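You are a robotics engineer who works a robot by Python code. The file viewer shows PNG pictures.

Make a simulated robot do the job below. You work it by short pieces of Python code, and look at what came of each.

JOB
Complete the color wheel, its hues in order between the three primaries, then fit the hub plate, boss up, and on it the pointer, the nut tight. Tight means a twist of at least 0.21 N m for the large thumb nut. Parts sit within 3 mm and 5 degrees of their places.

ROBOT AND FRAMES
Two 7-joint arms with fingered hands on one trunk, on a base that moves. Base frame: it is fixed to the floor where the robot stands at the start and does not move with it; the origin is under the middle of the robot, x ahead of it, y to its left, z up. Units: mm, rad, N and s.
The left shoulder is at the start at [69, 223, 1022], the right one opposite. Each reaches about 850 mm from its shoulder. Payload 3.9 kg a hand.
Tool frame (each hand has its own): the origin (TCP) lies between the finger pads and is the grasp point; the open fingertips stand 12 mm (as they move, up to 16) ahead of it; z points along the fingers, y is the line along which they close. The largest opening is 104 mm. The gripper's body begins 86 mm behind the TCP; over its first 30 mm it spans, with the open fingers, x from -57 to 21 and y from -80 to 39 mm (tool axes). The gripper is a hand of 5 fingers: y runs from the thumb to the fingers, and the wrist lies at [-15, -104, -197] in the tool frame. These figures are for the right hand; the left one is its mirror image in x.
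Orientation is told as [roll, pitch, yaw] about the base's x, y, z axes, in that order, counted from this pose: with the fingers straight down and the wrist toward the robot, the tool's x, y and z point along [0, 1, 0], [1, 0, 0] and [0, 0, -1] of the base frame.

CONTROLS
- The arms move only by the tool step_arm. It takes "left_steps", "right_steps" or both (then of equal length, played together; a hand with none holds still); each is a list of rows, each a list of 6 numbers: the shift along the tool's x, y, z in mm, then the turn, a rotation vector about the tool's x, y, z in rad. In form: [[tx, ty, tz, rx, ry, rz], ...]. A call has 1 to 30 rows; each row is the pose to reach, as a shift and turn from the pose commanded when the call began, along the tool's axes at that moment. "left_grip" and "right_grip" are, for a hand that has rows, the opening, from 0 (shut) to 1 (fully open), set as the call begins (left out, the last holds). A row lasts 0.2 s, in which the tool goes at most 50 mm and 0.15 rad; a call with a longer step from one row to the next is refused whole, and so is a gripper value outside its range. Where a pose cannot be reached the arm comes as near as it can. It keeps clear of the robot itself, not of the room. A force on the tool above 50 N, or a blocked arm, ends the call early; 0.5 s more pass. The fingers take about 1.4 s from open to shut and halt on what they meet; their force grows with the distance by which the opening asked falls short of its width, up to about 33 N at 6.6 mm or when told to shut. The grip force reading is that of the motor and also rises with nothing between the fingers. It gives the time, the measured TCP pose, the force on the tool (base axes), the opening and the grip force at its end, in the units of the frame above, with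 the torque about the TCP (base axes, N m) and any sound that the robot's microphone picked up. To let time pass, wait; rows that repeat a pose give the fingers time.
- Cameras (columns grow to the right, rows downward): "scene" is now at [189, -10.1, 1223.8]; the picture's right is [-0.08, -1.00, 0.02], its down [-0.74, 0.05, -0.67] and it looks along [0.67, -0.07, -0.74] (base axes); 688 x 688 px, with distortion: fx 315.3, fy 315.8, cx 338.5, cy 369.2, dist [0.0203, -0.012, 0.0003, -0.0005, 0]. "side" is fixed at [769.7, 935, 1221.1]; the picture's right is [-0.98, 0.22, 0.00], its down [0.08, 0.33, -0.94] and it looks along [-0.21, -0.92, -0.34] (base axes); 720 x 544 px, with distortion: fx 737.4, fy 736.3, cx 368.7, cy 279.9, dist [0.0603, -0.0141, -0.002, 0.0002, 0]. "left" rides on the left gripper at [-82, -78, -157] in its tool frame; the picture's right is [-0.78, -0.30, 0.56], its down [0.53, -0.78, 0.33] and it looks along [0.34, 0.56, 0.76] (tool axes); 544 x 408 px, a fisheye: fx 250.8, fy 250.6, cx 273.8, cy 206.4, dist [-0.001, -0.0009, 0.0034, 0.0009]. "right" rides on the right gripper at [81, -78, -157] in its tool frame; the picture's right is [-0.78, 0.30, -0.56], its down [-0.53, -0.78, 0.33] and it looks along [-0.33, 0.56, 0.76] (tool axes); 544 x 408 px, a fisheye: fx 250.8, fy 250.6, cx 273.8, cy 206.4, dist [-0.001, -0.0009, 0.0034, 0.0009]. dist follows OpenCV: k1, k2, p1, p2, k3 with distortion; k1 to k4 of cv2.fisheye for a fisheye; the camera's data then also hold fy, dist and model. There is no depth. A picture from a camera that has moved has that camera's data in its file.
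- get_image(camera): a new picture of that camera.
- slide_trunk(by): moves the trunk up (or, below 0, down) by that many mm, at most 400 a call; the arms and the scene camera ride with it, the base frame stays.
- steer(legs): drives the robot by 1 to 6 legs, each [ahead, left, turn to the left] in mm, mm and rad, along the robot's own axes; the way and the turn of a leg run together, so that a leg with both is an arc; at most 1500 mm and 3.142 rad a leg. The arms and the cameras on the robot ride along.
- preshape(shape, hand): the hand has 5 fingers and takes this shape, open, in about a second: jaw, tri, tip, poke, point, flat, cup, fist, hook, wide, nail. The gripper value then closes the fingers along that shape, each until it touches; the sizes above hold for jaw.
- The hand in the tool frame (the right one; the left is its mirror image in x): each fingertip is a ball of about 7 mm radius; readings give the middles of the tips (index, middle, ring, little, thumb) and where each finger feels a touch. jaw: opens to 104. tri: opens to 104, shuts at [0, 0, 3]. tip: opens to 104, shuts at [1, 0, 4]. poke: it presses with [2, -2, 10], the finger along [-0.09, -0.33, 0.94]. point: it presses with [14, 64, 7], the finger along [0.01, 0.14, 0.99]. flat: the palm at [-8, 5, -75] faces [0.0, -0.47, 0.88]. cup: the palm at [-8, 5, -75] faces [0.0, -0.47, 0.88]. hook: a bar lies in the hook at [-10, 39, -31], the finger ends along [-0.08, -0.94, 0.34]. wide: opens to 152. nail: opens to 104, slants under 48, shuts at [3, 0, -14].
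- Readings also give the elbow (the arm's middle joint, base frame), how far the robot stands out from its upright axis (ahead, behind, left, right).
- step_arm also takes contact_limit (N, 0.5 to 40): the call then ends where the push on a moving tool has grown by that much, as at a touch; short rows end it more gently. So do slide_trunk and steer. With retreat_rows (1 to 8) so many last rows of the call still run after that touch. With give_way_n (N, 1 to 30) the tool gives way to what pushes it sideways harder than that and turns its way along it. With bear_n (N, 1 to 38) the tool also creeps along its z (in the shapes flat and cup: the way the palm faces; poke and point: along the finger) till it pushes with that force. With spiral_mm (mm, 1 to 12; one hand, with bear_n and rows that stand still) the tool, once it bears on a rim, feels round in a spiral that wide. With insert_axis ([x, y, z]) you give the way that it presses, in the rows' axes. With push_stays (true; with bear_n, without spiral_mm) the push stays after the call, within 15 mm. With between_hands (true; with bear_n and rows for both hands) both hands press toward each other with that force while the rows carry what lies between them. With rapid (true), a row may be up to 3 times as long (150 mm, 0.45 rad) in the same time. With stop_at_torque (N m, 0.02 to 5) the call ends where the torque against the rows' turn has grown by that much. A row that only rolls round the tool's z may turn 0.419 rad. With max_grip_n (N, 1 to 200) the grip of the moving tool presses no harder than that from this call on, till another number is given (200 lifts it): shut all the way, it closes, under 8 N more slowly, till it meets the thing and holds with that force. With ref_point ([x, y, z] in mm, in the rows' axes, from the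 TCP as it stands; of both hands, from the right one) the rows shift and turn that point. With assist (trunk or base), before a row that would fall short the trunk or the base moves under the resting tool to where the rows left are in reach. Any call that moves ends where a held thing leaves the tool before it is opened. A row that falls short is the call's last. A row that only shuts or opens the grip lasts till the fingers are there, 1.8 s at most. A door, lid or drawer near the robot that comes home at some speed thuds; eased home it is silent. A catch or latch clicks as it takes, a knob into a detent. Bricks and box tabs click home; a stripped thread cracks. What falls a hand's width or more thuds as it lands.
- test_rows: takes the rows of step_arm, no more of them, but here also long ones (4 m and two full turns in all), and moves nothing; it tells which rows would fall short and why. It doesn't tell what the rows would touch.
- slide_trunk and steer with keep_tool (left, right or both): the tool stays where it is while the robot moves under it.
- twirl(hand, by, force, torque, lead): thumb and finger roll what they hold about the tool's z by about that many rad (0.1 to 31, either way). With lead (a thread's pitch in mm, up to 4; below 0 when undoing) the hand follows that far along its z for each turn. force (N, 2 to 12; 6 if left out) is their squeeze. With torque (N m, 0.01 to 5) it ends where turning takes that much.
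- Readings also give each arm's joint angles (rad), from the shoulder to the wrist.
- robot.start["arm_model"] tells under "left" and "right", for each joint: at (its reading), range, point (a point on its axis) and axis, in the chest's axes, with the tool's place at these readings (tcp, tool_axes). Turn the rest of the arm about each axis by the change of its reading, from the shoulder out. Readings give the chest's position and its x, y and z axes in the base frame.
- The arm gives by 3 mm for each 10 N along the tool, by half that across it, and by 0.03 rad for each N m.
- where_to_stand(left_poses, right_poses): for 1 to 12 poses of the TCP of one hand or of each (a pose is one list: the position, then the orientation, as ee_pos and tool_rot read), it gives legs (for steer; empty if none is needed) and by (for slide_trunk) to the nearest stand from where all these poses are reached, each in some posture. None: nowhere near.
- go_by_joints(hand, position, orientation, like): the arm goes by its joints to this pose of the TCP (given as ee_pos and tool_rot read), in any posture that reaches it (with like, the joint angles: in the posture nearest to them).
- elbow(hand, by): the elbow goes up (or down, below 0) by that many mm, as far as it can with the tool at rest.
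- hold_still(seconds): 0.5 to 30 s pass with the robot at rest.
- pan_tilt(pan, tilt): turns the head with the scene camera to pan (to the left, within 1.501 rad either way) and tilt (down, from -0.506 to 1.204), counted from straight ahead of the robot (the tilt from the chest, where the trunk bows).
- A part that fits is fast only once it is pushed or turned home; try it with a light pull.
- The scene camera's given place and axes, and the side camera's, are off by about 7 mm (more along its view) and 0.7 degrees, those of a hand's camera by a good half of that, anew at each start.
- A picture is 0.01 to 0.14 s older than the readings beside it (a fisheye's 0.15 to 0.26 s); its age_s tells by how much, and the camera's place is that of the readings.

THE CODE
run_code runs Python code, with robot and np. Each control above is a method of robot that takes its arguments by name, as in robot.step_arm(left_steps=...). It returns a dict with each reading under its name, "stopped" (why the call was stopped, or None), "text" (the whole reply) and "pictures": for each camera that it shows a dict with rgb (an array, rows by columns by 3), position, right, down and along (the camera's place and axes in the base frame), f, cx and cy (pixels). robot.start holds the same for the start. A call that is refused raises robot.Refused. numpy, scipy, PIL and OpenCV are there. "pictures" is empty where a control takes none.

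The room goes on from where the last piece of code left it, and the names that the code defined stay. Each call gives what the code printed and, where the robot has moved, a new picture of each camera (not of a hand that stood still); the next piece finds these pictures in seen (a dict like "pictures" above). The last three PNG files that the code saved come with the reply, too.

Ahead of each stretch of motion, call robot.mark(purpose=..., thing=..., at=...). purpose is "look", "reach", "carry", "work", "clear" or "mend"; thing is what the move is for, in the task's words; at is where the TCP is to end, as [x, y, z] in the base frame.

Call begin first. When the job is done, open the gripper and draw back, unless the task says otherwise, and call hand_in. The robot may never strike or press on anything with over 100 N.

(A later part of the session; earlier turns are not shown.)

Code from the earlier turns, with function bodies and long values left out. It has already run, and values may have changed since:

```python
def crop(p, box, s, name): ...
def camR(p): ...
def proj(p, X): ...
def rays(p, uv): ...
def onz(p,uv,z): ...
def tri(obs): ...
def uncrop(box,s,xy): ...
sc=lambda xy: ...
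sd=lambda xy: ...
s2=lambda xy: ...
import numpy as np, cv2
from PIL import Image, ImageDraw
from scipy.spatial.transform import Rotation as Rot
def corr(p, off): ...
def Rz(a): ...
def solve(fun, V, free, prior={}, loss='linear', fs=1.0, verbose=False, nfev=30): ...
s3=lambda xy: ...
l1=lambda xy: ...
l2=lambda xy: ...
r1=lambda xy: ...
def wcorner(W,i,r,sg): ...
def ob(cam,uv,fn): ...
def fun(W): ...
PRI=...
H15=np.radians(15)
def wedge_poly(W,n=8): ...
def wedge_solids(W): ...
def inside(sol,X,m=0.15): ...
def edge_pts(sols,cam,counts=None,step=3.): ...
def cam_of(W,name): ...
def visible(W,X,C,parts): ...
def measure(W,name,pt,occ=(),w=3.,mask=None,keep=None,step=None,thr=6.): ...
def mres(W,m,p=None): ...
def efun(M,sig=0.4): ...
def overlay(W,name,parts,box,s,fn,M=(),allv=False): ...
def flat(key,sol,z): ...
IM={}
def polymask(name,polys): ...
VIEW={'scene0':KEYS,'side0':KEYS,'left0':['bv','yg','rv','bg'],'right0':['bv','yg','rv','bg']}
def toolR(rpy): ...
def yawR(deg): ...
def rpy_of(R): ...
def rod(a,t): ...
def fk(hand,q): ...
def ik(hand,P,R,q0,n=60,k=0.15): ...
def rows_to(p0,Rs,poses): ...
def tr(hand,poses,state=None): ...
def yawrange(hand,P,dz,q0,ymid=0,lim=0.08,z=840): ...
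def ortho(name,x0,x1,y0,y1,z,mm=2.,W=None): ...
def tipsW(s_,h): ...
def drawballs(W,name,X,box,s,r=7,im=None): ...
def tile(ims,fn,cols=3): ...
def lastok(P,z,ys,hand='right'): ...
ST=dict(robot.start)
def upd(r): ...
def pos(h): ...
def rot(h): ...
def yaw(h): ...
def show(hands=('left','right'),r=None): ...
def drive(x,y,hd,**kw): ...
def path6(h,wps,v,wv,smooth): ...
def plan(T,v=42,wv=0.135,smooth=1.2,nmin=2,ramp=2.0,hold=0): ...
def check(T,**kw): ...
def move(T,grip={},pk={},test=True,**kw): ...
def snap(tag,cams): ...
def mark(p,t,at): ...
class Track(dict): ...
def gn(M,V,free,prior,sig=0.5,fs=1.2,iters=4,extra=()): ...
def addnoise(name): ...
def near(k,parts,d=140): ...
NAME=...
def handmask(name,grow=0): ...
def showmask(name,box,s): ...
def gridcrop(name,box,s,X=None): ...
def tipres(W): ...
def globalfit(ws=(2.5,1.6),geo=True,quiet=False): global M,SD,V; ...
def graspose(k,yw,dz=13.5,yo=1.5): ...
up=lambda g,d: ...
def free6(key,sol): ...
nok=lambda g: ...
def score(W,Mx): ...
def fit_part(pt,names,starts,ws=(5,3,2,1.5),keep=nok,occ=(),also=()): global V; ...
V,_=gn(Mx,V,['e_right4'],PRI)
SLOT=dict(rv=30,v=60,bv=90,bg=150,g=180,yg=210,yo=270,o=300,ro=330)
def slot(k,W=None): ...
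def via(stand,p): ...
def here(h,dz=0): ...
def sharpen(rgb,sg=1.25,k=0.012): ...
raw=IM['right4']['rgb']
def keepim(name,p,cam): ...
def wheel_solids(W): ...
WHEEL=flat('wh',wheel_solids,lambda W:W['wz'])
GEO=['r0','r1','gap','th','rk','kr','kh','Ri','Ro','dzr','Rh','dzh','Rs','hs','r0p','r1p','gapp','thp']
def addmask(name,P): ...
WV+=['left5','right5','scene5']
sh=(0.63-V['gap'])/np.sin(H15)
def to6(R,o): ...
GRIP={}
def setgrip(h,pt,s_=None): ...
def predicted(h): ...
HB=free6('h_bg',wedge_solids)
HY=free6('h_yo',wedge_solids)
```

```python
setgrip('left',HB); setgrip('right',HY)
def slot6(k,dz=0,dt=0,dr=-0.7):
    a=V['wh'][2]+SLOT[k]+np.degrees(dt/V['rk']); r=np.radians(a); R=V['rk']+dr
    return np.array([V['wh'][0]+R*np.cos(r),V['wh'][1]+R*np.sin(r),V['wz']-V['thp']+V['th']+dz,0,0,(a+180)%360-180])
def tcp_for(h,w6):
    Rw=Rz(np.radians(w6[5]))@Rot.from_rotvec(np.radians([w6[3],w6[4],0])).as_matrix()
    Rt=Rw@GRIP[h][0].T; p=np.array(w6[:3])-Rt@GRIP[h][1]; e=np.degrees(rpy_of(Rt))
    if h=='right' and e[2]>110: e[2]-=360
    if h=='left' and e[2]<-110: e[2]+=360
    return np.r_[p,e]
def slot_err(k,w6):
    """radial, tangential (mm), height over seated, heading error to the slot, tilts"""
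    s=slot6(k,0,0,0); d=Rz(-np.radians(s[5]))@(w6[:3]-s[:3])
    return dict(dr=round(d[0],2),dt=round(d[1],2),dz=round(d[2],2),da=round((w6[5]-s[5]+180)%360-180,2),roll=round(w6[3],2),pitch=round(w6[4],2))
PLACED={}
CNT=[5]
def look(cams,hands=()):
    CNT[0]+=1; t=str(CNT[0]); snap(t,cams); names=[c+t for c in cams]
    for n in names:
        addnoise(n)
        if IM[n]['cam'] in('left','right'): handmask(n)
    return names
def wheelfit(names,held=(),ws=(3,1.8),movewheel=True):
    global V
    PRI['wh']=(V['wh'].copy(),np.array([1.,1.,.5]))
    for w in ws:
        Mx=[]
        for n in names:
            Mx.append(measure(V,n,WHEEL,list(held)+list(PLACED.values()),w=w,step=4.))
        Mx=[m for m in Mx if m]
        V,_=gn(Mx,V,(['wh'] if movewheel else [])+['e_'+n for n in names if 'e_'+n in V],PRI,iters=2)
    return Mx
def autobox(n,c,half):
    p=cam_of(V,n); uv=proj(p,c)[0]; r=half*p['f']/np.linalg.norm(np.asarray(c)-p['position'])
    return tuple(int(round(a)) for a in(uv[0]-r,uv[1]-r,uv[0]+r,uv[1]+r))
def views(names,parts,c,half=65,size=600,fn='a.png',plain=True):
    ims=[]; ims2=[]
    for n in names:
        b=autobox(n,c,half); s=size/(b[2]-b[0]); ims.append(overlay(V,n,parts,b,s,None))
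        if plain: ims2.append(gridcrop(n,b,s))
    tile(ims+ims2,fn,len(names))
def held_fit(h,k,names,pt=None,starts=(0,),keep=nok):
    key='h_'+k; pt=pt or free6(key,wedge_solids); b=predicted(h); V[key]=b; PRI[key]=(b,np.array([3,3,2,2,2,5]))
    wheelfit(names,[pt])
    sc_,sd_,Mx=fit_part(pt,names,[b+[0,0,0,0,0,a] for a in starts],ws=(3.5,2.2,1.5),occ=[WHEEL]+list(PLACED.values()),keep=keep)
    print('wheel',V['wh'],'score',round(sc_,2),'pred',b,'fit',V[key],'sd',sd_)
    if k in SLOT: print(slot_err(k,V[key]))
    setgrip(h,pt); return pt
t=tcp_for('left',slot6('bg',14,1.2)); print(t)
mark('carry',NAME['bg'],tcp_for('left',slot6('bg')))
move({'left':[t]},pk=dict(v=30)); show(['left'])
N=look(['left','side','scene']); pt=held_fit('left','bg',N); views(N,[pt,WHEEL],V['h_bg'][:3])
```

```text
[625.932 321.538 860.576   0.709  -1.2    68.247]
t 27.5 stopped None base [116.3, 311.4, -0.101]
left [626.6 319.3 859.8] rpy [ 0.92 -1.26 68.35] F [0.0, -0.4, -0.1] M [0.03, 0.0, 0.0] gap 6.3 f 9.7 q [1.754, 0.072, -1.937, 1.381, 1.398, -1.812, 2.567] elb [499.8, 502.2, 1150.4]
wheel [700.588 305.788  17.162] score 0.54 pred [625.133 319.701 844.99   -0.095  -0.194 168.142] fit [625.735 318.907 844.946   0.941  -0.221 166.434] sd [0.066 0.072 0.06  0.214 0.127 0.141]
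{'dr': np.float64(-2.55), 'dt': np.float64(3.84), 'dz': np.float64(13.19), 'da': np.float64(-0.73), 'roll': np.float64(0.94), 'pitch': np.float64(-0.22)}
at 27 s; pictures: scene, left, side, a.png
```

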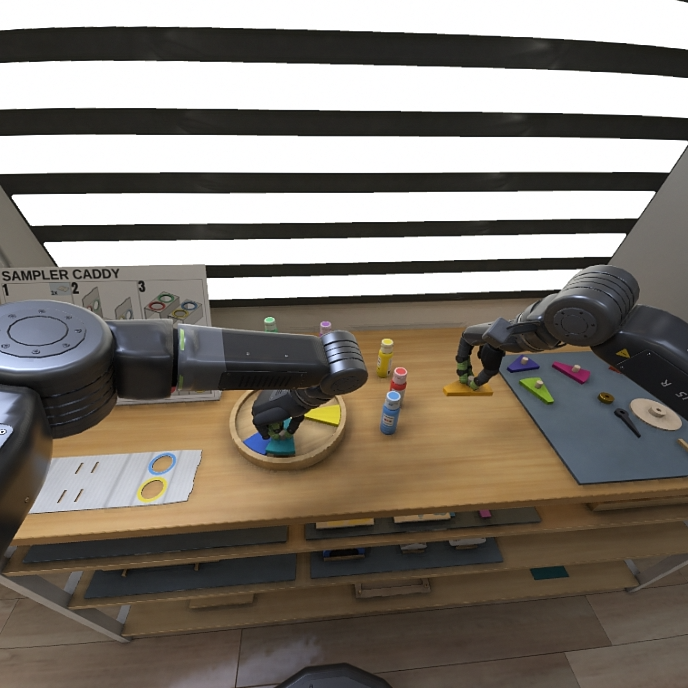

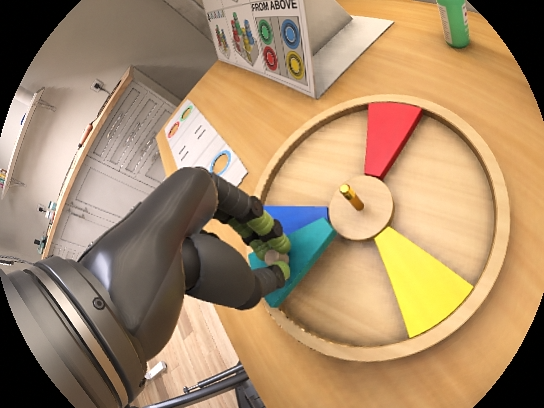

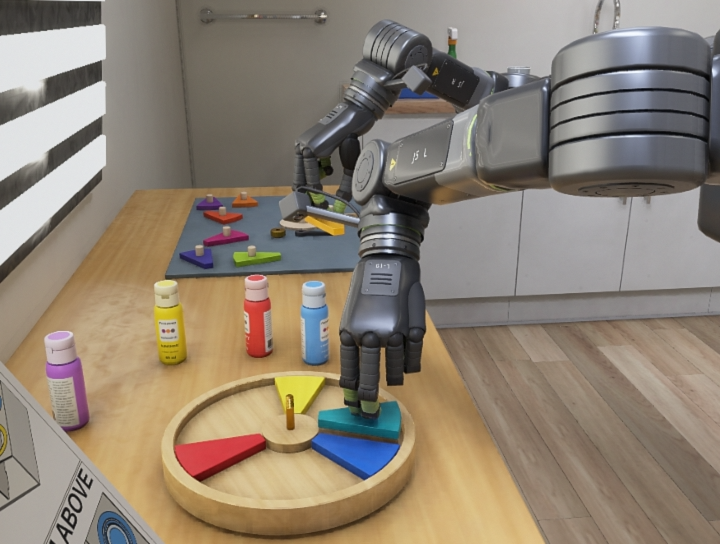

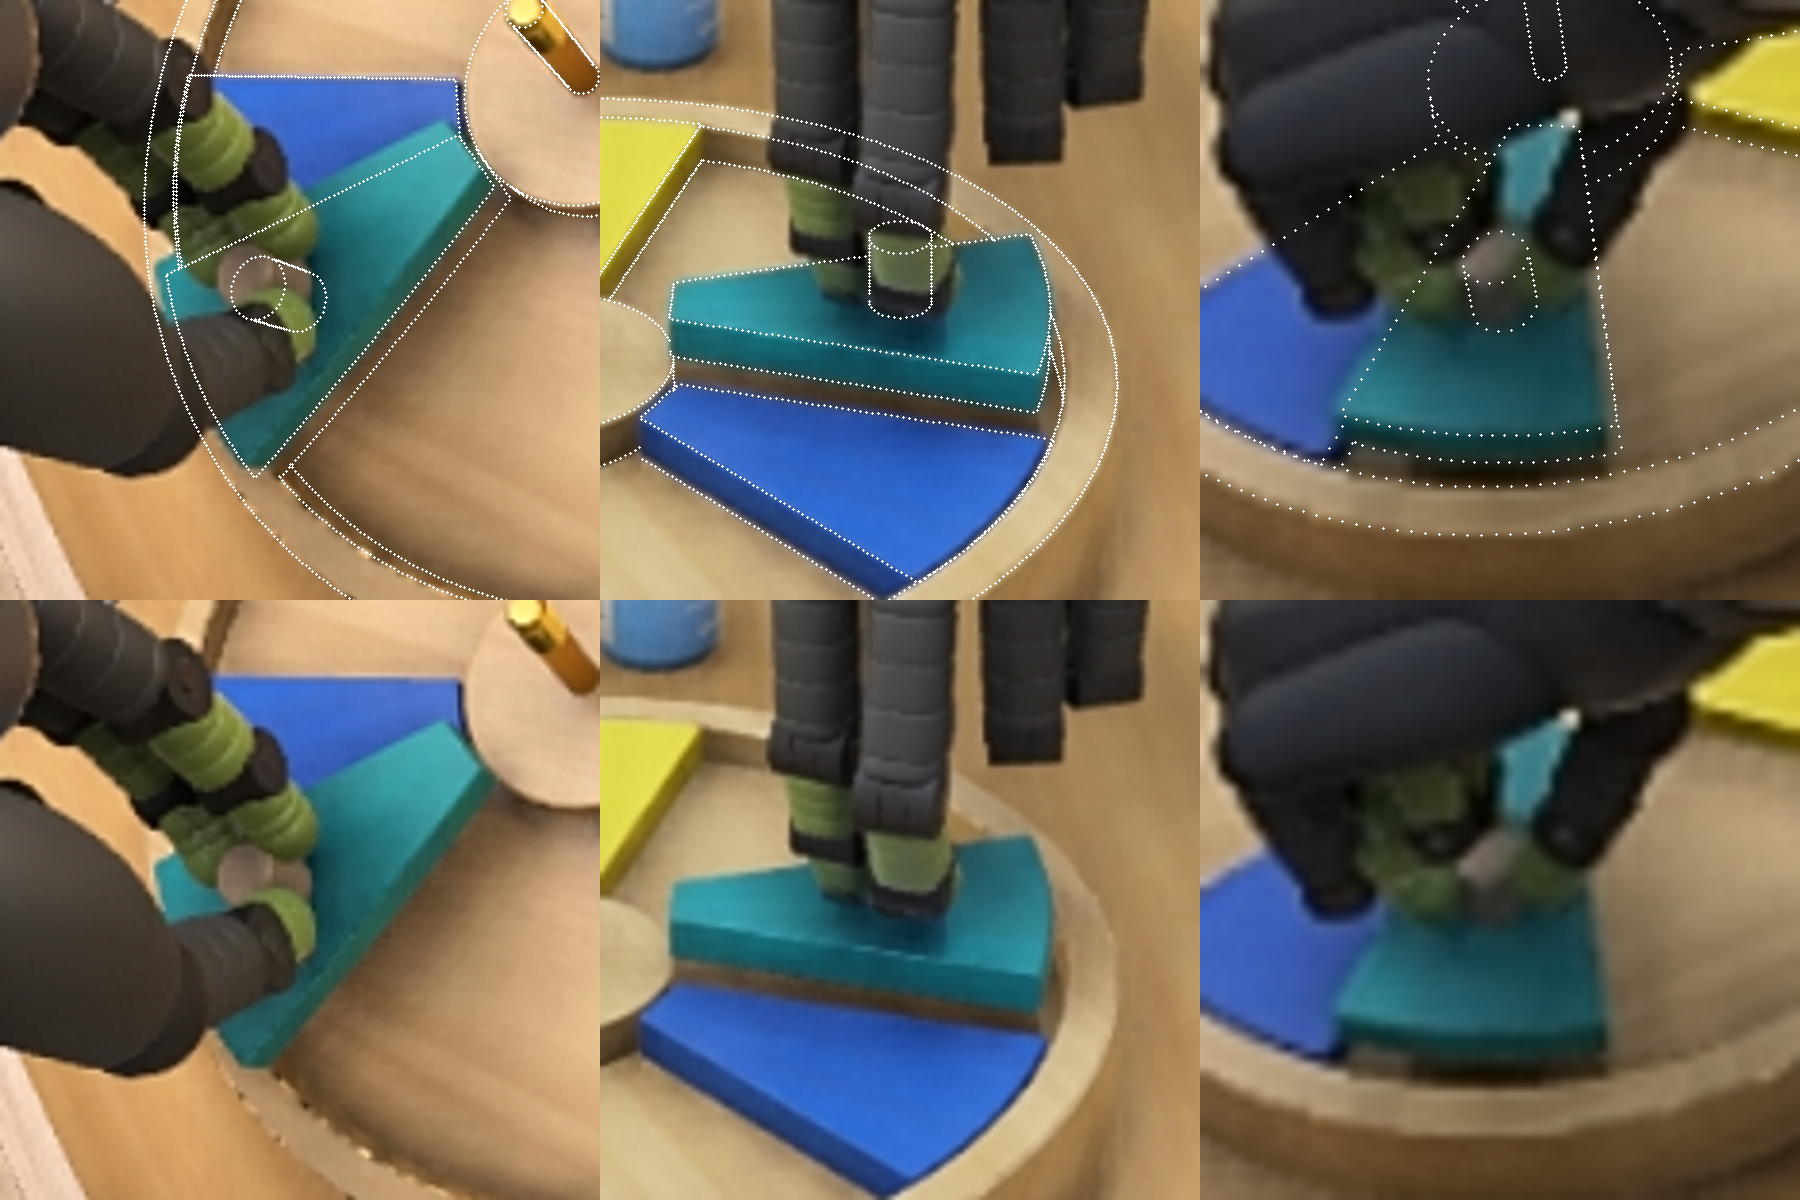

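```python
GC={}
def camT(n):
    p=cam_of(V,n); return camR(p).T,p['position']
def setgc(h,pt,n):
    Rc_,pc=camT(n); R,o=pt['pose'](V); GC[h]=(Rc_.T@R,(o-pc)@Rc_)
def predc(h,n):
    Rc_,pc=camT(n); return to6(Rc_@GC[h][0],pc+Rc_@GC[h][1])
V['h_bg']=np.array([626.884,335.784,950.771,1.097,0.647,166.866]); setgc('left',HB,'left5'); setgc('right',HY,'right5')
def held_fit(h,k,names,pt=None,starts=((0,0,0),),keep=nok,ws=(2.5,1.8,1.4)):
    key='h_'+k; pt=pt or free6(key,wedge_solids); V[key]=predc(h,names[0])
    wheelfit(names,[pt],ws=(4,2.5,1.6))
    b=predc(h,names[0]); V[key]=b; PRI[key]=(b,np.array([3,3,2,2,2,5]))
    sc_,sd_,Mx=fit_part(pt,names,[b+[x,y,0,0,0,a] for x,y,a in starts],ws=ws,occ=[WHEEL]+list(PLACED.values()),keep=keep)
    print('wheel',V['wh'],'e',V['e_'+names[0]],'score',{m['name']:round(score(V,[m]),2) for m in Mx}); print('pred',b,'fit',V[key],'sd',sd_)
    if k in SLOT: print(slot_err(k,V[key]))
    setgrip(h,pt); setgc(h,pt,names[0]); return pt
def slot_err(k,w6):
    s=slot6(k,0,0,0); d=Rz(-np.radians(s[5]))@(w6[:3]-s[:3])
    return {a:round(float(b),2) for a,b in dict(dr=d[0],dt=d[1],dz=d[2],da=(w6[5]-s[5]+180)%360-180,roll=w6[3],pitch=w6[4]).items()}
pt=held_fit('left','bg',N); views(N,[pt,WHEEL],V['h_bg'][:3],plain=False); print(V['e_scene6'])
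```

```text
wheel [700.595 305.791  17.17 ] e [-1.891 -0.56  -3.153  0.172 -0.017 -0.035] score {'left6': np.float64(0.72), 'side6': np.float64(0.53), 'scene6': np.float64(0.35)}
pred [626.137 321.216 849.822  -0.087  -0.119 167.98 ] fit [626.471 321.957 847.995   1.642  -1.164 167.756] sd [0.065 0.066 0.092 0.279 0.165 0.131]
{'dr': -2.59, 'dt': 0.7, 'dz': 16.23, 'da': 0.59, 'roll': 1.64, 'pitch': -1.16}
[0.027 0.04  0.387 0.02  0.032 0.005]
at 27 s; pictures: a.png
```

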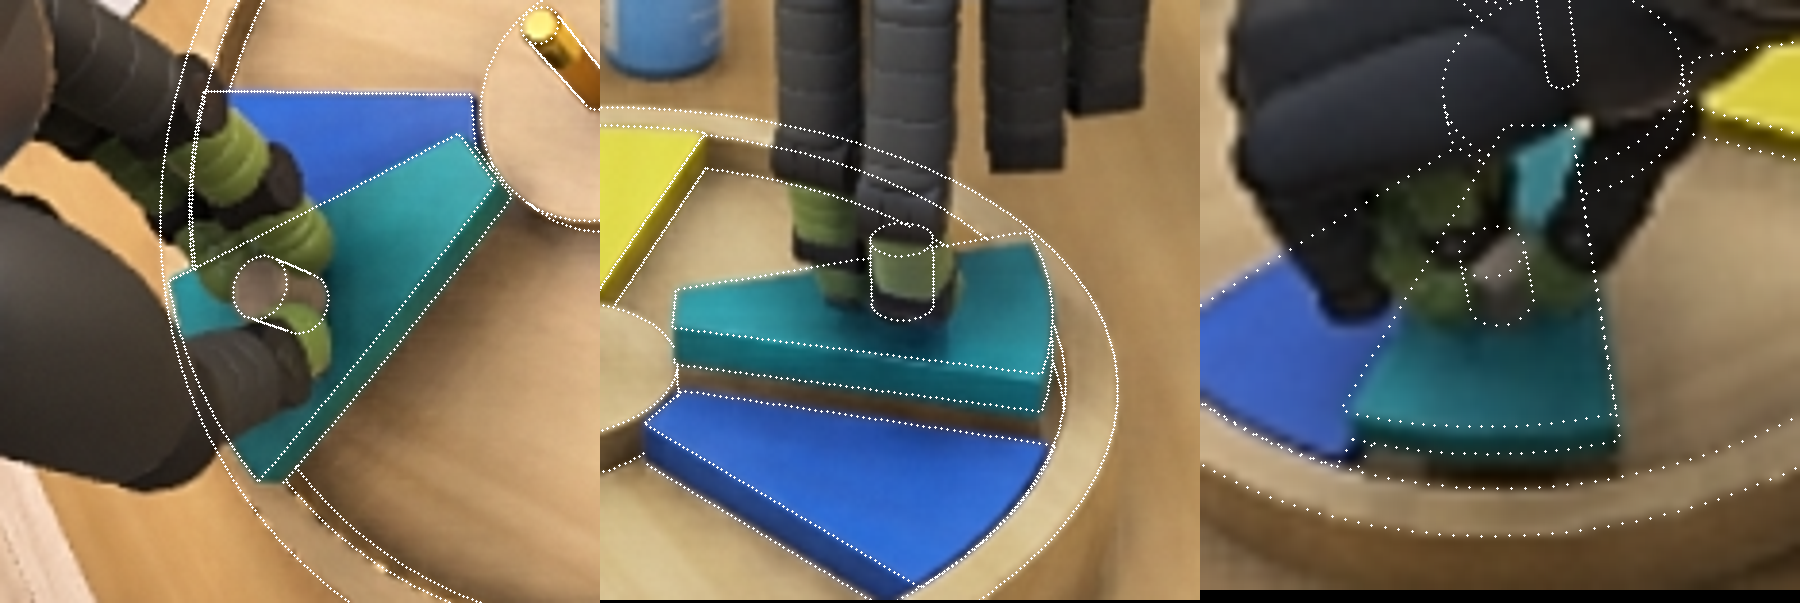

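```python
r=robot.get_image(camera='left'); print(r['text'][:400]); p=r['pictures']['left']
print(p['age_s'],IM['left6']['age_s'],np.abs(p['rgb'].astype(int)-IM['left6']['rgb']).mean(),p['position'],IM['left6']['position'])
print({n:IM[n]['age_s'] for n in IM})
N=look(['left','side','scene']); pt=held_fit('left','bg',N); views(N,[pt,WHEEL],V['h_bg'][:3],plain=False)
```

```text
taken
0.179 0.179 10.141499062860438 [ 675.   215.6 1014.2] [ 675.   215.6 1014.2]
{'scene0': 0.033, 'right0': 0.179, 'left0': 0.201, 'side0': 0.031, 'scene1': 0.028, 'left1': 0.196, 'right1': 0.174, 'scene2': 0.02, 'left2': 0.188, 'right2': 0.166, 'side2': 0.051, 'left3': 0.176, 'right3': 0.187, 'right4': 0.176, 'scene5': 0.045, 'left5': 0.179, 'right5': 0.191, 'side5': 0.043, 'left6': 0.179, 'side6': 0.042, 'scene6': 0.044}
wheel [700.585 305.789  17.171] e [-1.875 -0.485 -3.143  0.184 -0.02  -0.046] score {'left7': np.float64(0.69), 'side7': np.float64(0.79), 'scene7': np.float64(0.39)}
pred [626.453 321.946 847.961   1.629  -1.154 167.759] fit [626.386 322.413 847.101   0.851   0.104 166.983] sd [0.061 0.054 0.057 0.199 0.114 0.11 ]
{'dr': -2.41, 'dt': 0.27, 'dz': 15.34, 'da': -0.19, 'roll': 0.85, 'pitch': 0.1}
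at 27 s; pictures: a.png
```

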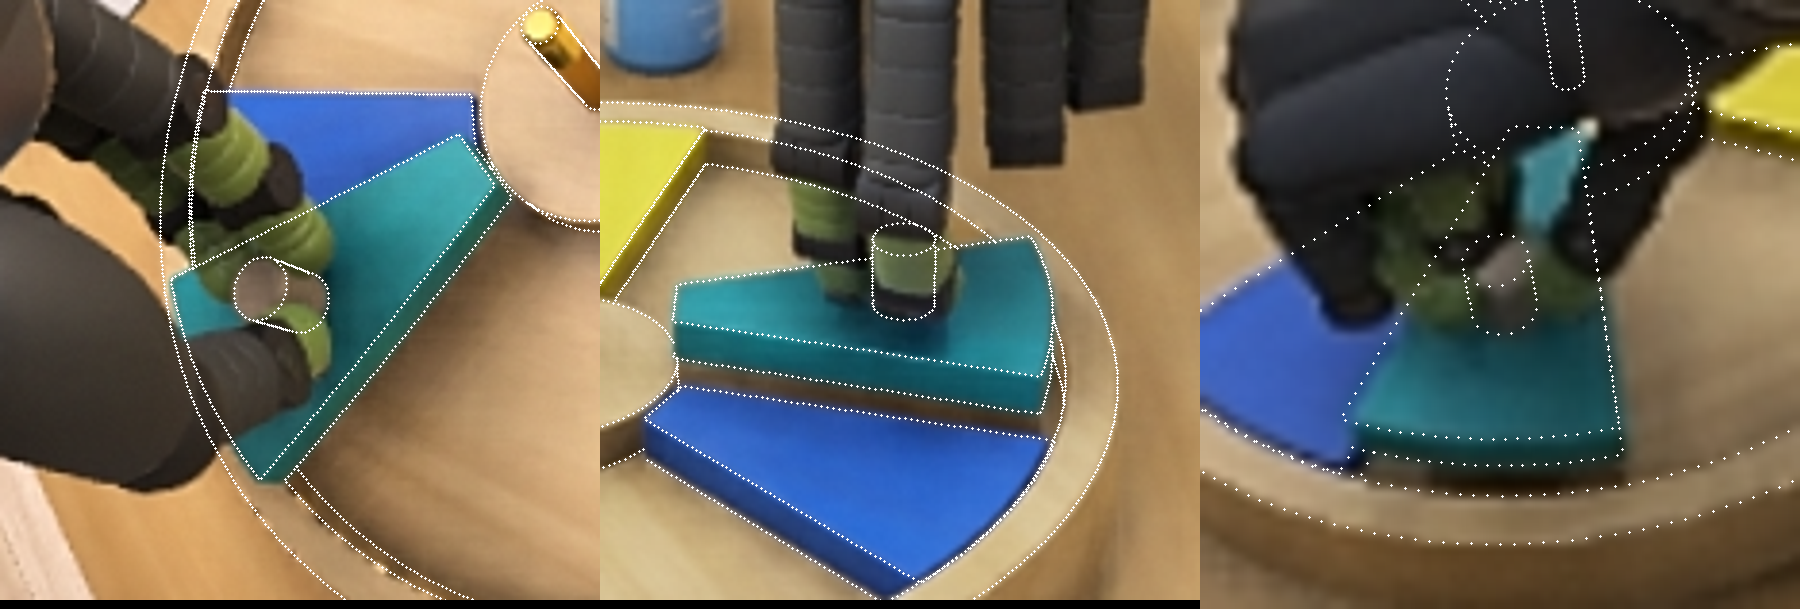

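```python
V['h_bg']=np.array([626.884,335.784,950.771,1.097,0.647,166.866]); setgc('left',HB,'left5'); setgrip('left',HB,IM['left5']['st'])
b=predicted('left'); PRI['h_bg']=(b,np.array([1.5,1.5,1.5,.5,.5,.7]))
addmask('scene7',[(240,380),(310,380),(300,425),(294,441),(266,441),(245,438)])
print(fit_part(HB,N[1:],[b+[x,y,z,0,0,0] for x,y,z in((0,0,0),(1,1,1),(1,2,1))],ws=(2.5,1.6),occ=[WHEEL])[:2],slot_err('bg',b),slot_err('bg',V['h_bg']))
setgrip('left',HB)
def plan(T,v=42,wv=0.135,smooth=1.2,nmin=2,ramp=2.0,hold=0,soft=True):
    PP={h:path6(h,w,v,wv,smooth) for h,w in T.items()}; L=max(p[1] for p in PP.values())
    n=int(min(30-hold-int(soft),max(nmin,np.ceil(L+ramp*min(1,L/2)))))
    a=min(ramp,max(n-L,0.01),n/2); t=np.linspace(0,n,2001); vel=np.minimum(1,np.minimum(t,n-t)/a); f=np.cumsum(vel); f=(f-f[0])/(f[-1]-f[0]); f=np.interp(np.arange(1,n+1),t,f)
    if soft: f=np.r_[f[:-1],1-0.06*(1-(f[-2] if n>1 else 0)),1]
    out={}
    for h,(D,_) in PP.items():
        Q=np.stack([np.interp(f,np.linspace(0,1,len(D)),D[:,j]) for j in range(6)],1)
        rows=np.array(rows_to(pos(h),rot(h),[(q[:3],toolR(np.radians(q[3:]))) for q in Q]))
        for i in range(1,len(rows)):
            if np.linalg.norm(rows[i,3:]-rows[i-1,3:])>3: r_=rows[i,3:]; m=np.linalg.norm(r_); rows[i,3:]=r_/m*(m-2*np.pi)
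        rows=rows.tolist(); out[h+'_steps']=rows+[rows[-1]]*hold
    return out
t=tcp_for('left',slot6('bg',11.5,1.2)); print(t,pos('left'))
move({'left':[t]},pk=dict(v=4)); show(['left'])
N=look(['left','side','scene']); pt=held_fit('left','bg',N); views(N,[pt,WHEEL],V['h_bg'][:3],plain=False)
```

```text
(np.float64(0.8139013266571821), array([0.085, 0.221, 0.144, 0.198, 0.178, 0.247])) {'dr': -1.79, 'dt': 3.19, 'dz': 13.23, 'da': 0.97, 'roll': -0.09, 'pitch': -0.19} {'dr': -2.46, 'dt': 1.77, 'dz': 14.38, 'da': -0.56, 'roll': 0.69, 'pitch': -0.04}
[625.02  320.109 856.9     0.98   -1.945  69.785] [626.6 319.3 859.8]
t 28.2 stopped None base [116.3, 311.4, -0.101]
left [625.4 322.8 856.7] rpy [ 1.03 -1.72 69.5 ] F [-0.8, -0.6, -0.3] M [0.01, -0.01, -0.02] gap 6.3 f 9.6 q [1.744, 0.065, -1.939, 1.377, 1.401, -1.824, 2.592] elb [493.5, 501.5, 1151.5]
wheel [700.563 305.78   17.194] e [-0.611  0.19  -1.444  0.089  0.108  0.059] score {'left8': np.float64(0.69), 'side8': np.float64(0.66), 'scene8': np.float64(0.57)}
pred [623.445 322.357 843.947  -0.626  -0.122 169.167] fit [622.962 322.894 842.584  -0.372   0.112 168.197] sd [0.061 0.053 0.059 0.203 0.124 0.108]
{'dr': 1.01, 'dt': 0.51, 'dz': 10.82, 'da': 1.0, 'roll': -0.37, 'pitch': 0.11}
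at 28 s; pictures: scene, left, side, a.png
```

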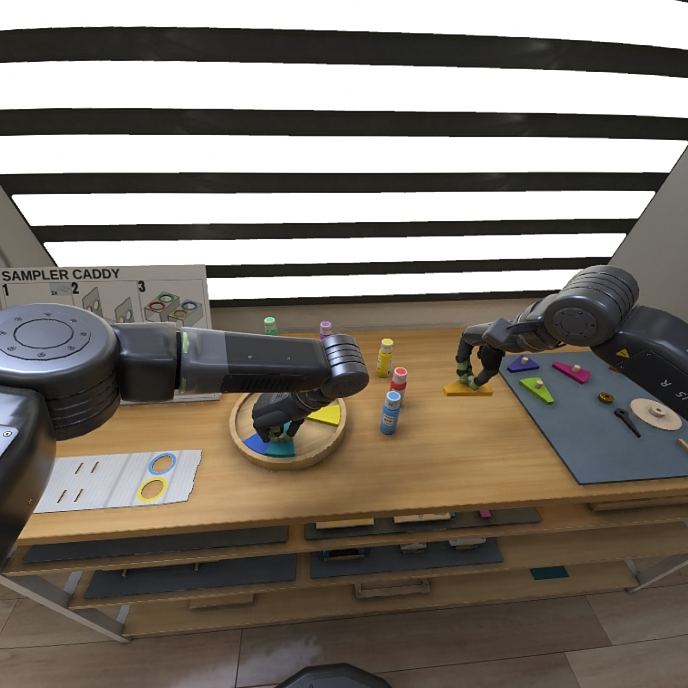

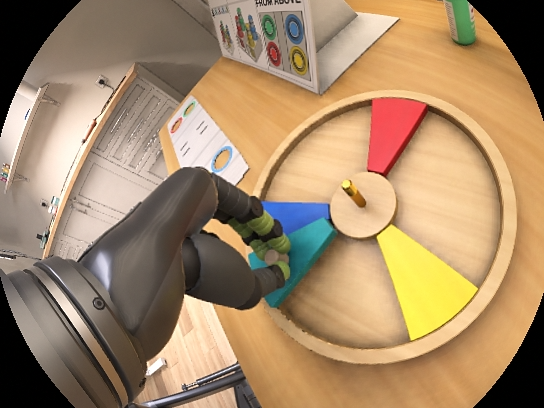

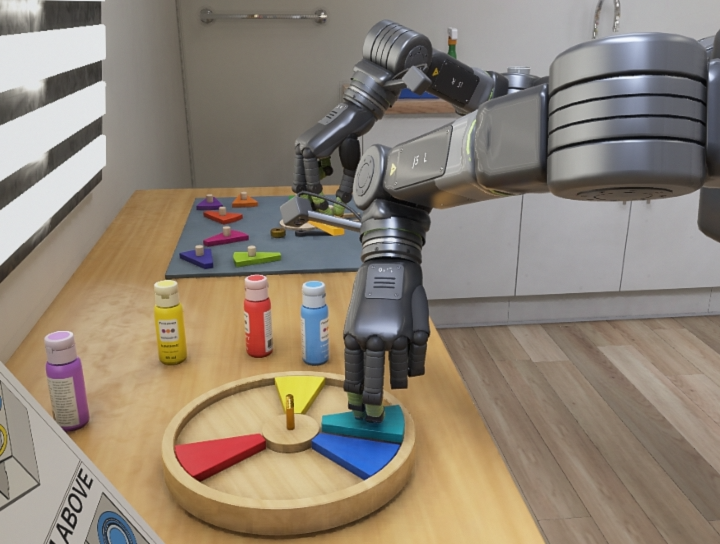

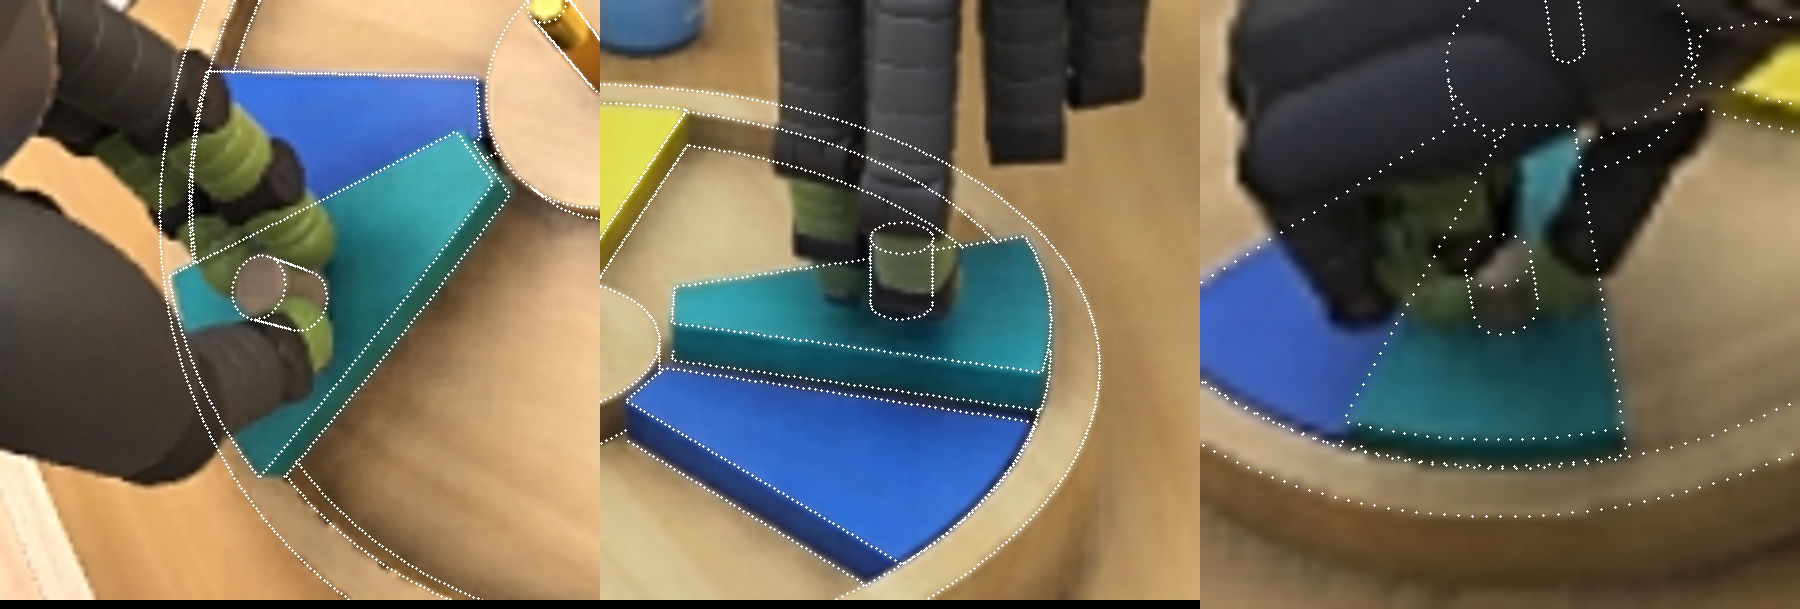

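```python
mark('carry',NAME['bg'],tcp_for('left',slot6('bg')))
t1=tcp_for('left',slot6('bg',10.6,1.0,-0.6)); t2=tcp_for('left',slot6('bg',-1.5,1.0,-0.6))
rows=rows_to(pos('left'),rot('left'),[(t[:3],toolR(np.radians(t[3:]))) for t in [t1+(t2-t1)*f for f in(0,0.1,0.3,0.55,0.8,1)]])
r=upd(robot.step_arm(left_steps=rows,contact_limit=3)); show(['left']); print(t2)
N=look(['left','side','scene']); pt=held_fit('left','bg',N); views(N,[pt,WHEEL],V['h_bg'][:3])
```

```text
t 30.2 stopped stopped in row 6 (left hand): the force on the tool changed by as much as was asked; the commanded pose now lies on the row's line, as far along as the tool got base [116.3, 311.4, -0.101]
left [626.7 320.9 846.4] rpy [ 1.03 -1.38 69.44] F [-0.2, 0.0, 1.2] M [-0.01, 0.06, 0.0] gap 5.7 f 11.5 q [1.723, 0.061, -1.943, 1.358, 1.388, -1.808, 2.587] elb [497.9, 499.8, 1142.6]
[626.919 322.044 844.369   1.086  -1.334  69.226]
wheel [700.578 305.817  17.148] e [-1.138 -0.04  -0.562  0.151 -0.057  0.004] score {'left9': np.float64(0.81), 'side9': np.float64(0.69), 'scene9': np.float64(0.49)}
pred [624.044 321.399 831.24    0.054   0.018 168.216] fit [624.44  321.473 831.408   1.954   0.176 168.453] sd [0.072 0.053 0.066 0.205 0.141 0.114]
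{'dr': -0.74, 'dt': 1.67, 'dz': -0.35, 'da': 1.31, 'roll': 1.95, 'pitch': 0.18}
at 30 s; pictures: scene, left, side, a.png
```

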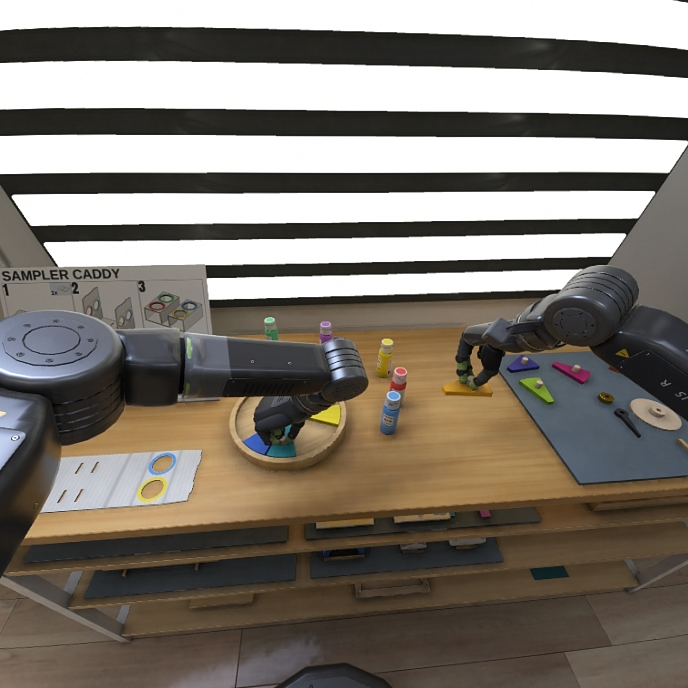

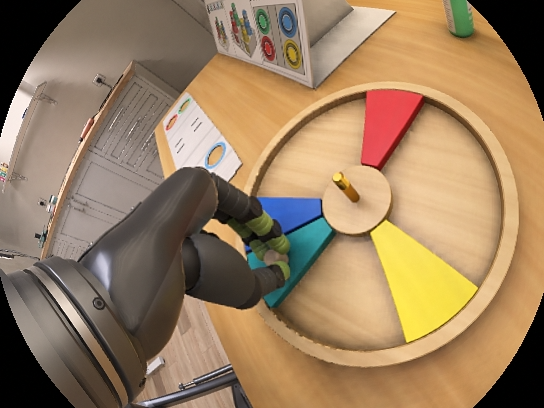

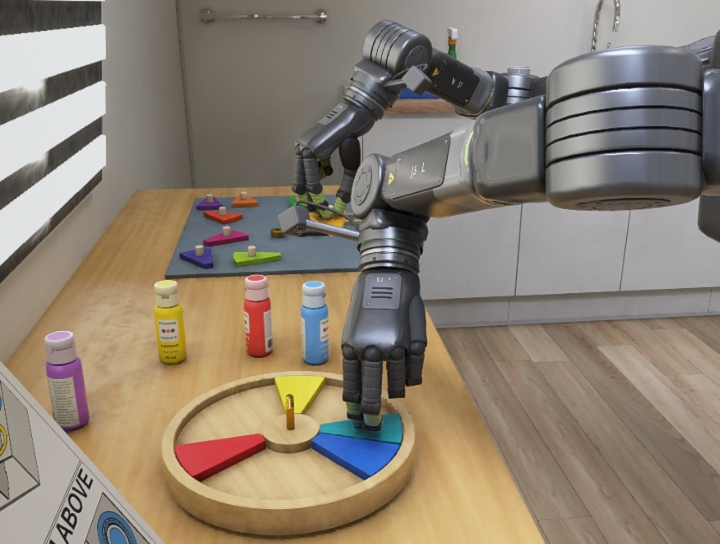

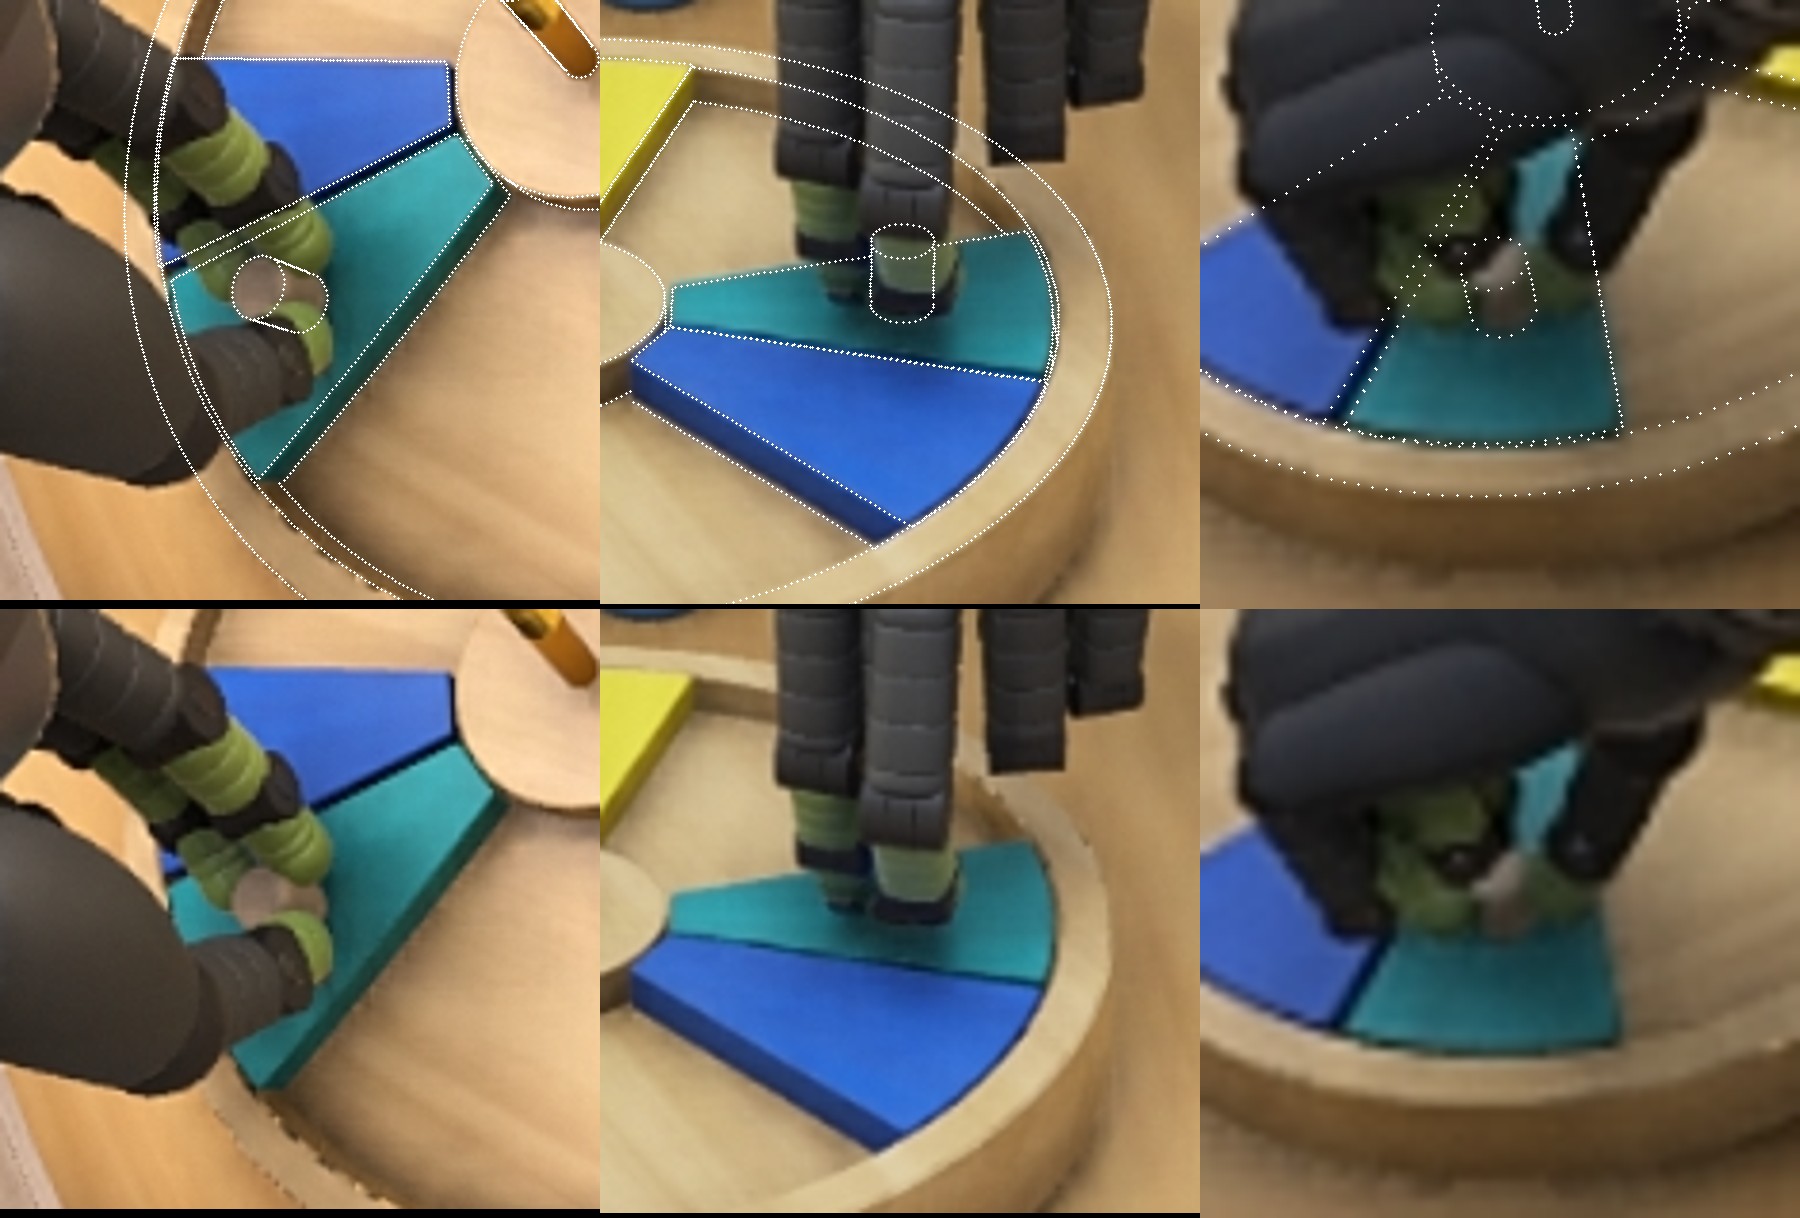

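```python
def slide(h,k,dt,dr=-0.1,n=3,lim=4,lift=0.2):
    w0=V['h_'+k].copy(); s=slot6(k,0,dt,dr); w1=np.r_[s[:2],w0[2]+lift,w0[3:5],s[5]]
    t0=np.r_[pos(h),np.degrees(rpy_of(rot(h))[:2]),yaw(h)]; t1=tcp_for(h,w1)
    rows=rows_to(pos(h),rot(h),[(t[:3],toolR(np.radians(t[3:]))) for t in [t0+(t1-t0)*f for f in list(np.arange(1,n)/(n-0.7))+[1]]])
    return upd(robot.step_arm(**{h+'_steps':rows},contact_limit=lim))
mark('work',NAME['bg'],tcp_for('left',slot6('bg',0,-1)))
slide('left','bg',-1.3); show(['left'])
N=look(['left','side','scene']); pt=held_fit('left','bg',N); views(N,[pt,WHEEL],V['h_bg'][:3])
```

```text
t 31.1 stopped None base [116.3, 311.4, -0.101]
left [625.2 322.9 846. ] rpy [ 1.09 -1.38 67.21] F [0.0, -0.2, 1.1] M [0.02, -0.04, 0.02] gap 4.2 f 8.6 q [1.73, 0.077, -1.948, 1.395, 1.37, -1.796, 2.571] elb [495.3, 504.9, 1145.5]
wheel [700.563 305.803  17.182] e [-1.585  0.904 -0.913 -0.032  0.116  0.053] score {'left10': np.float64(0.75), 'side10': np.float64(0.71), 'scene10': np.float64(0.58)}
pred [623.909 324.392 832.191   1.928   0.3   166.381] fit [623.292 323.874 832.279   0.255   0.115 167.68 ] sd [0.076 0.051 0.067 0.205 0.135 0.109]
{'dr': 0.9, 'dt': -0.48, 'dz': 0.52, 'da': 0.5, 'roll': 0.25, 'pitch': 0.11}
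at 31 s; pictures: scene, left, side, a.png
```

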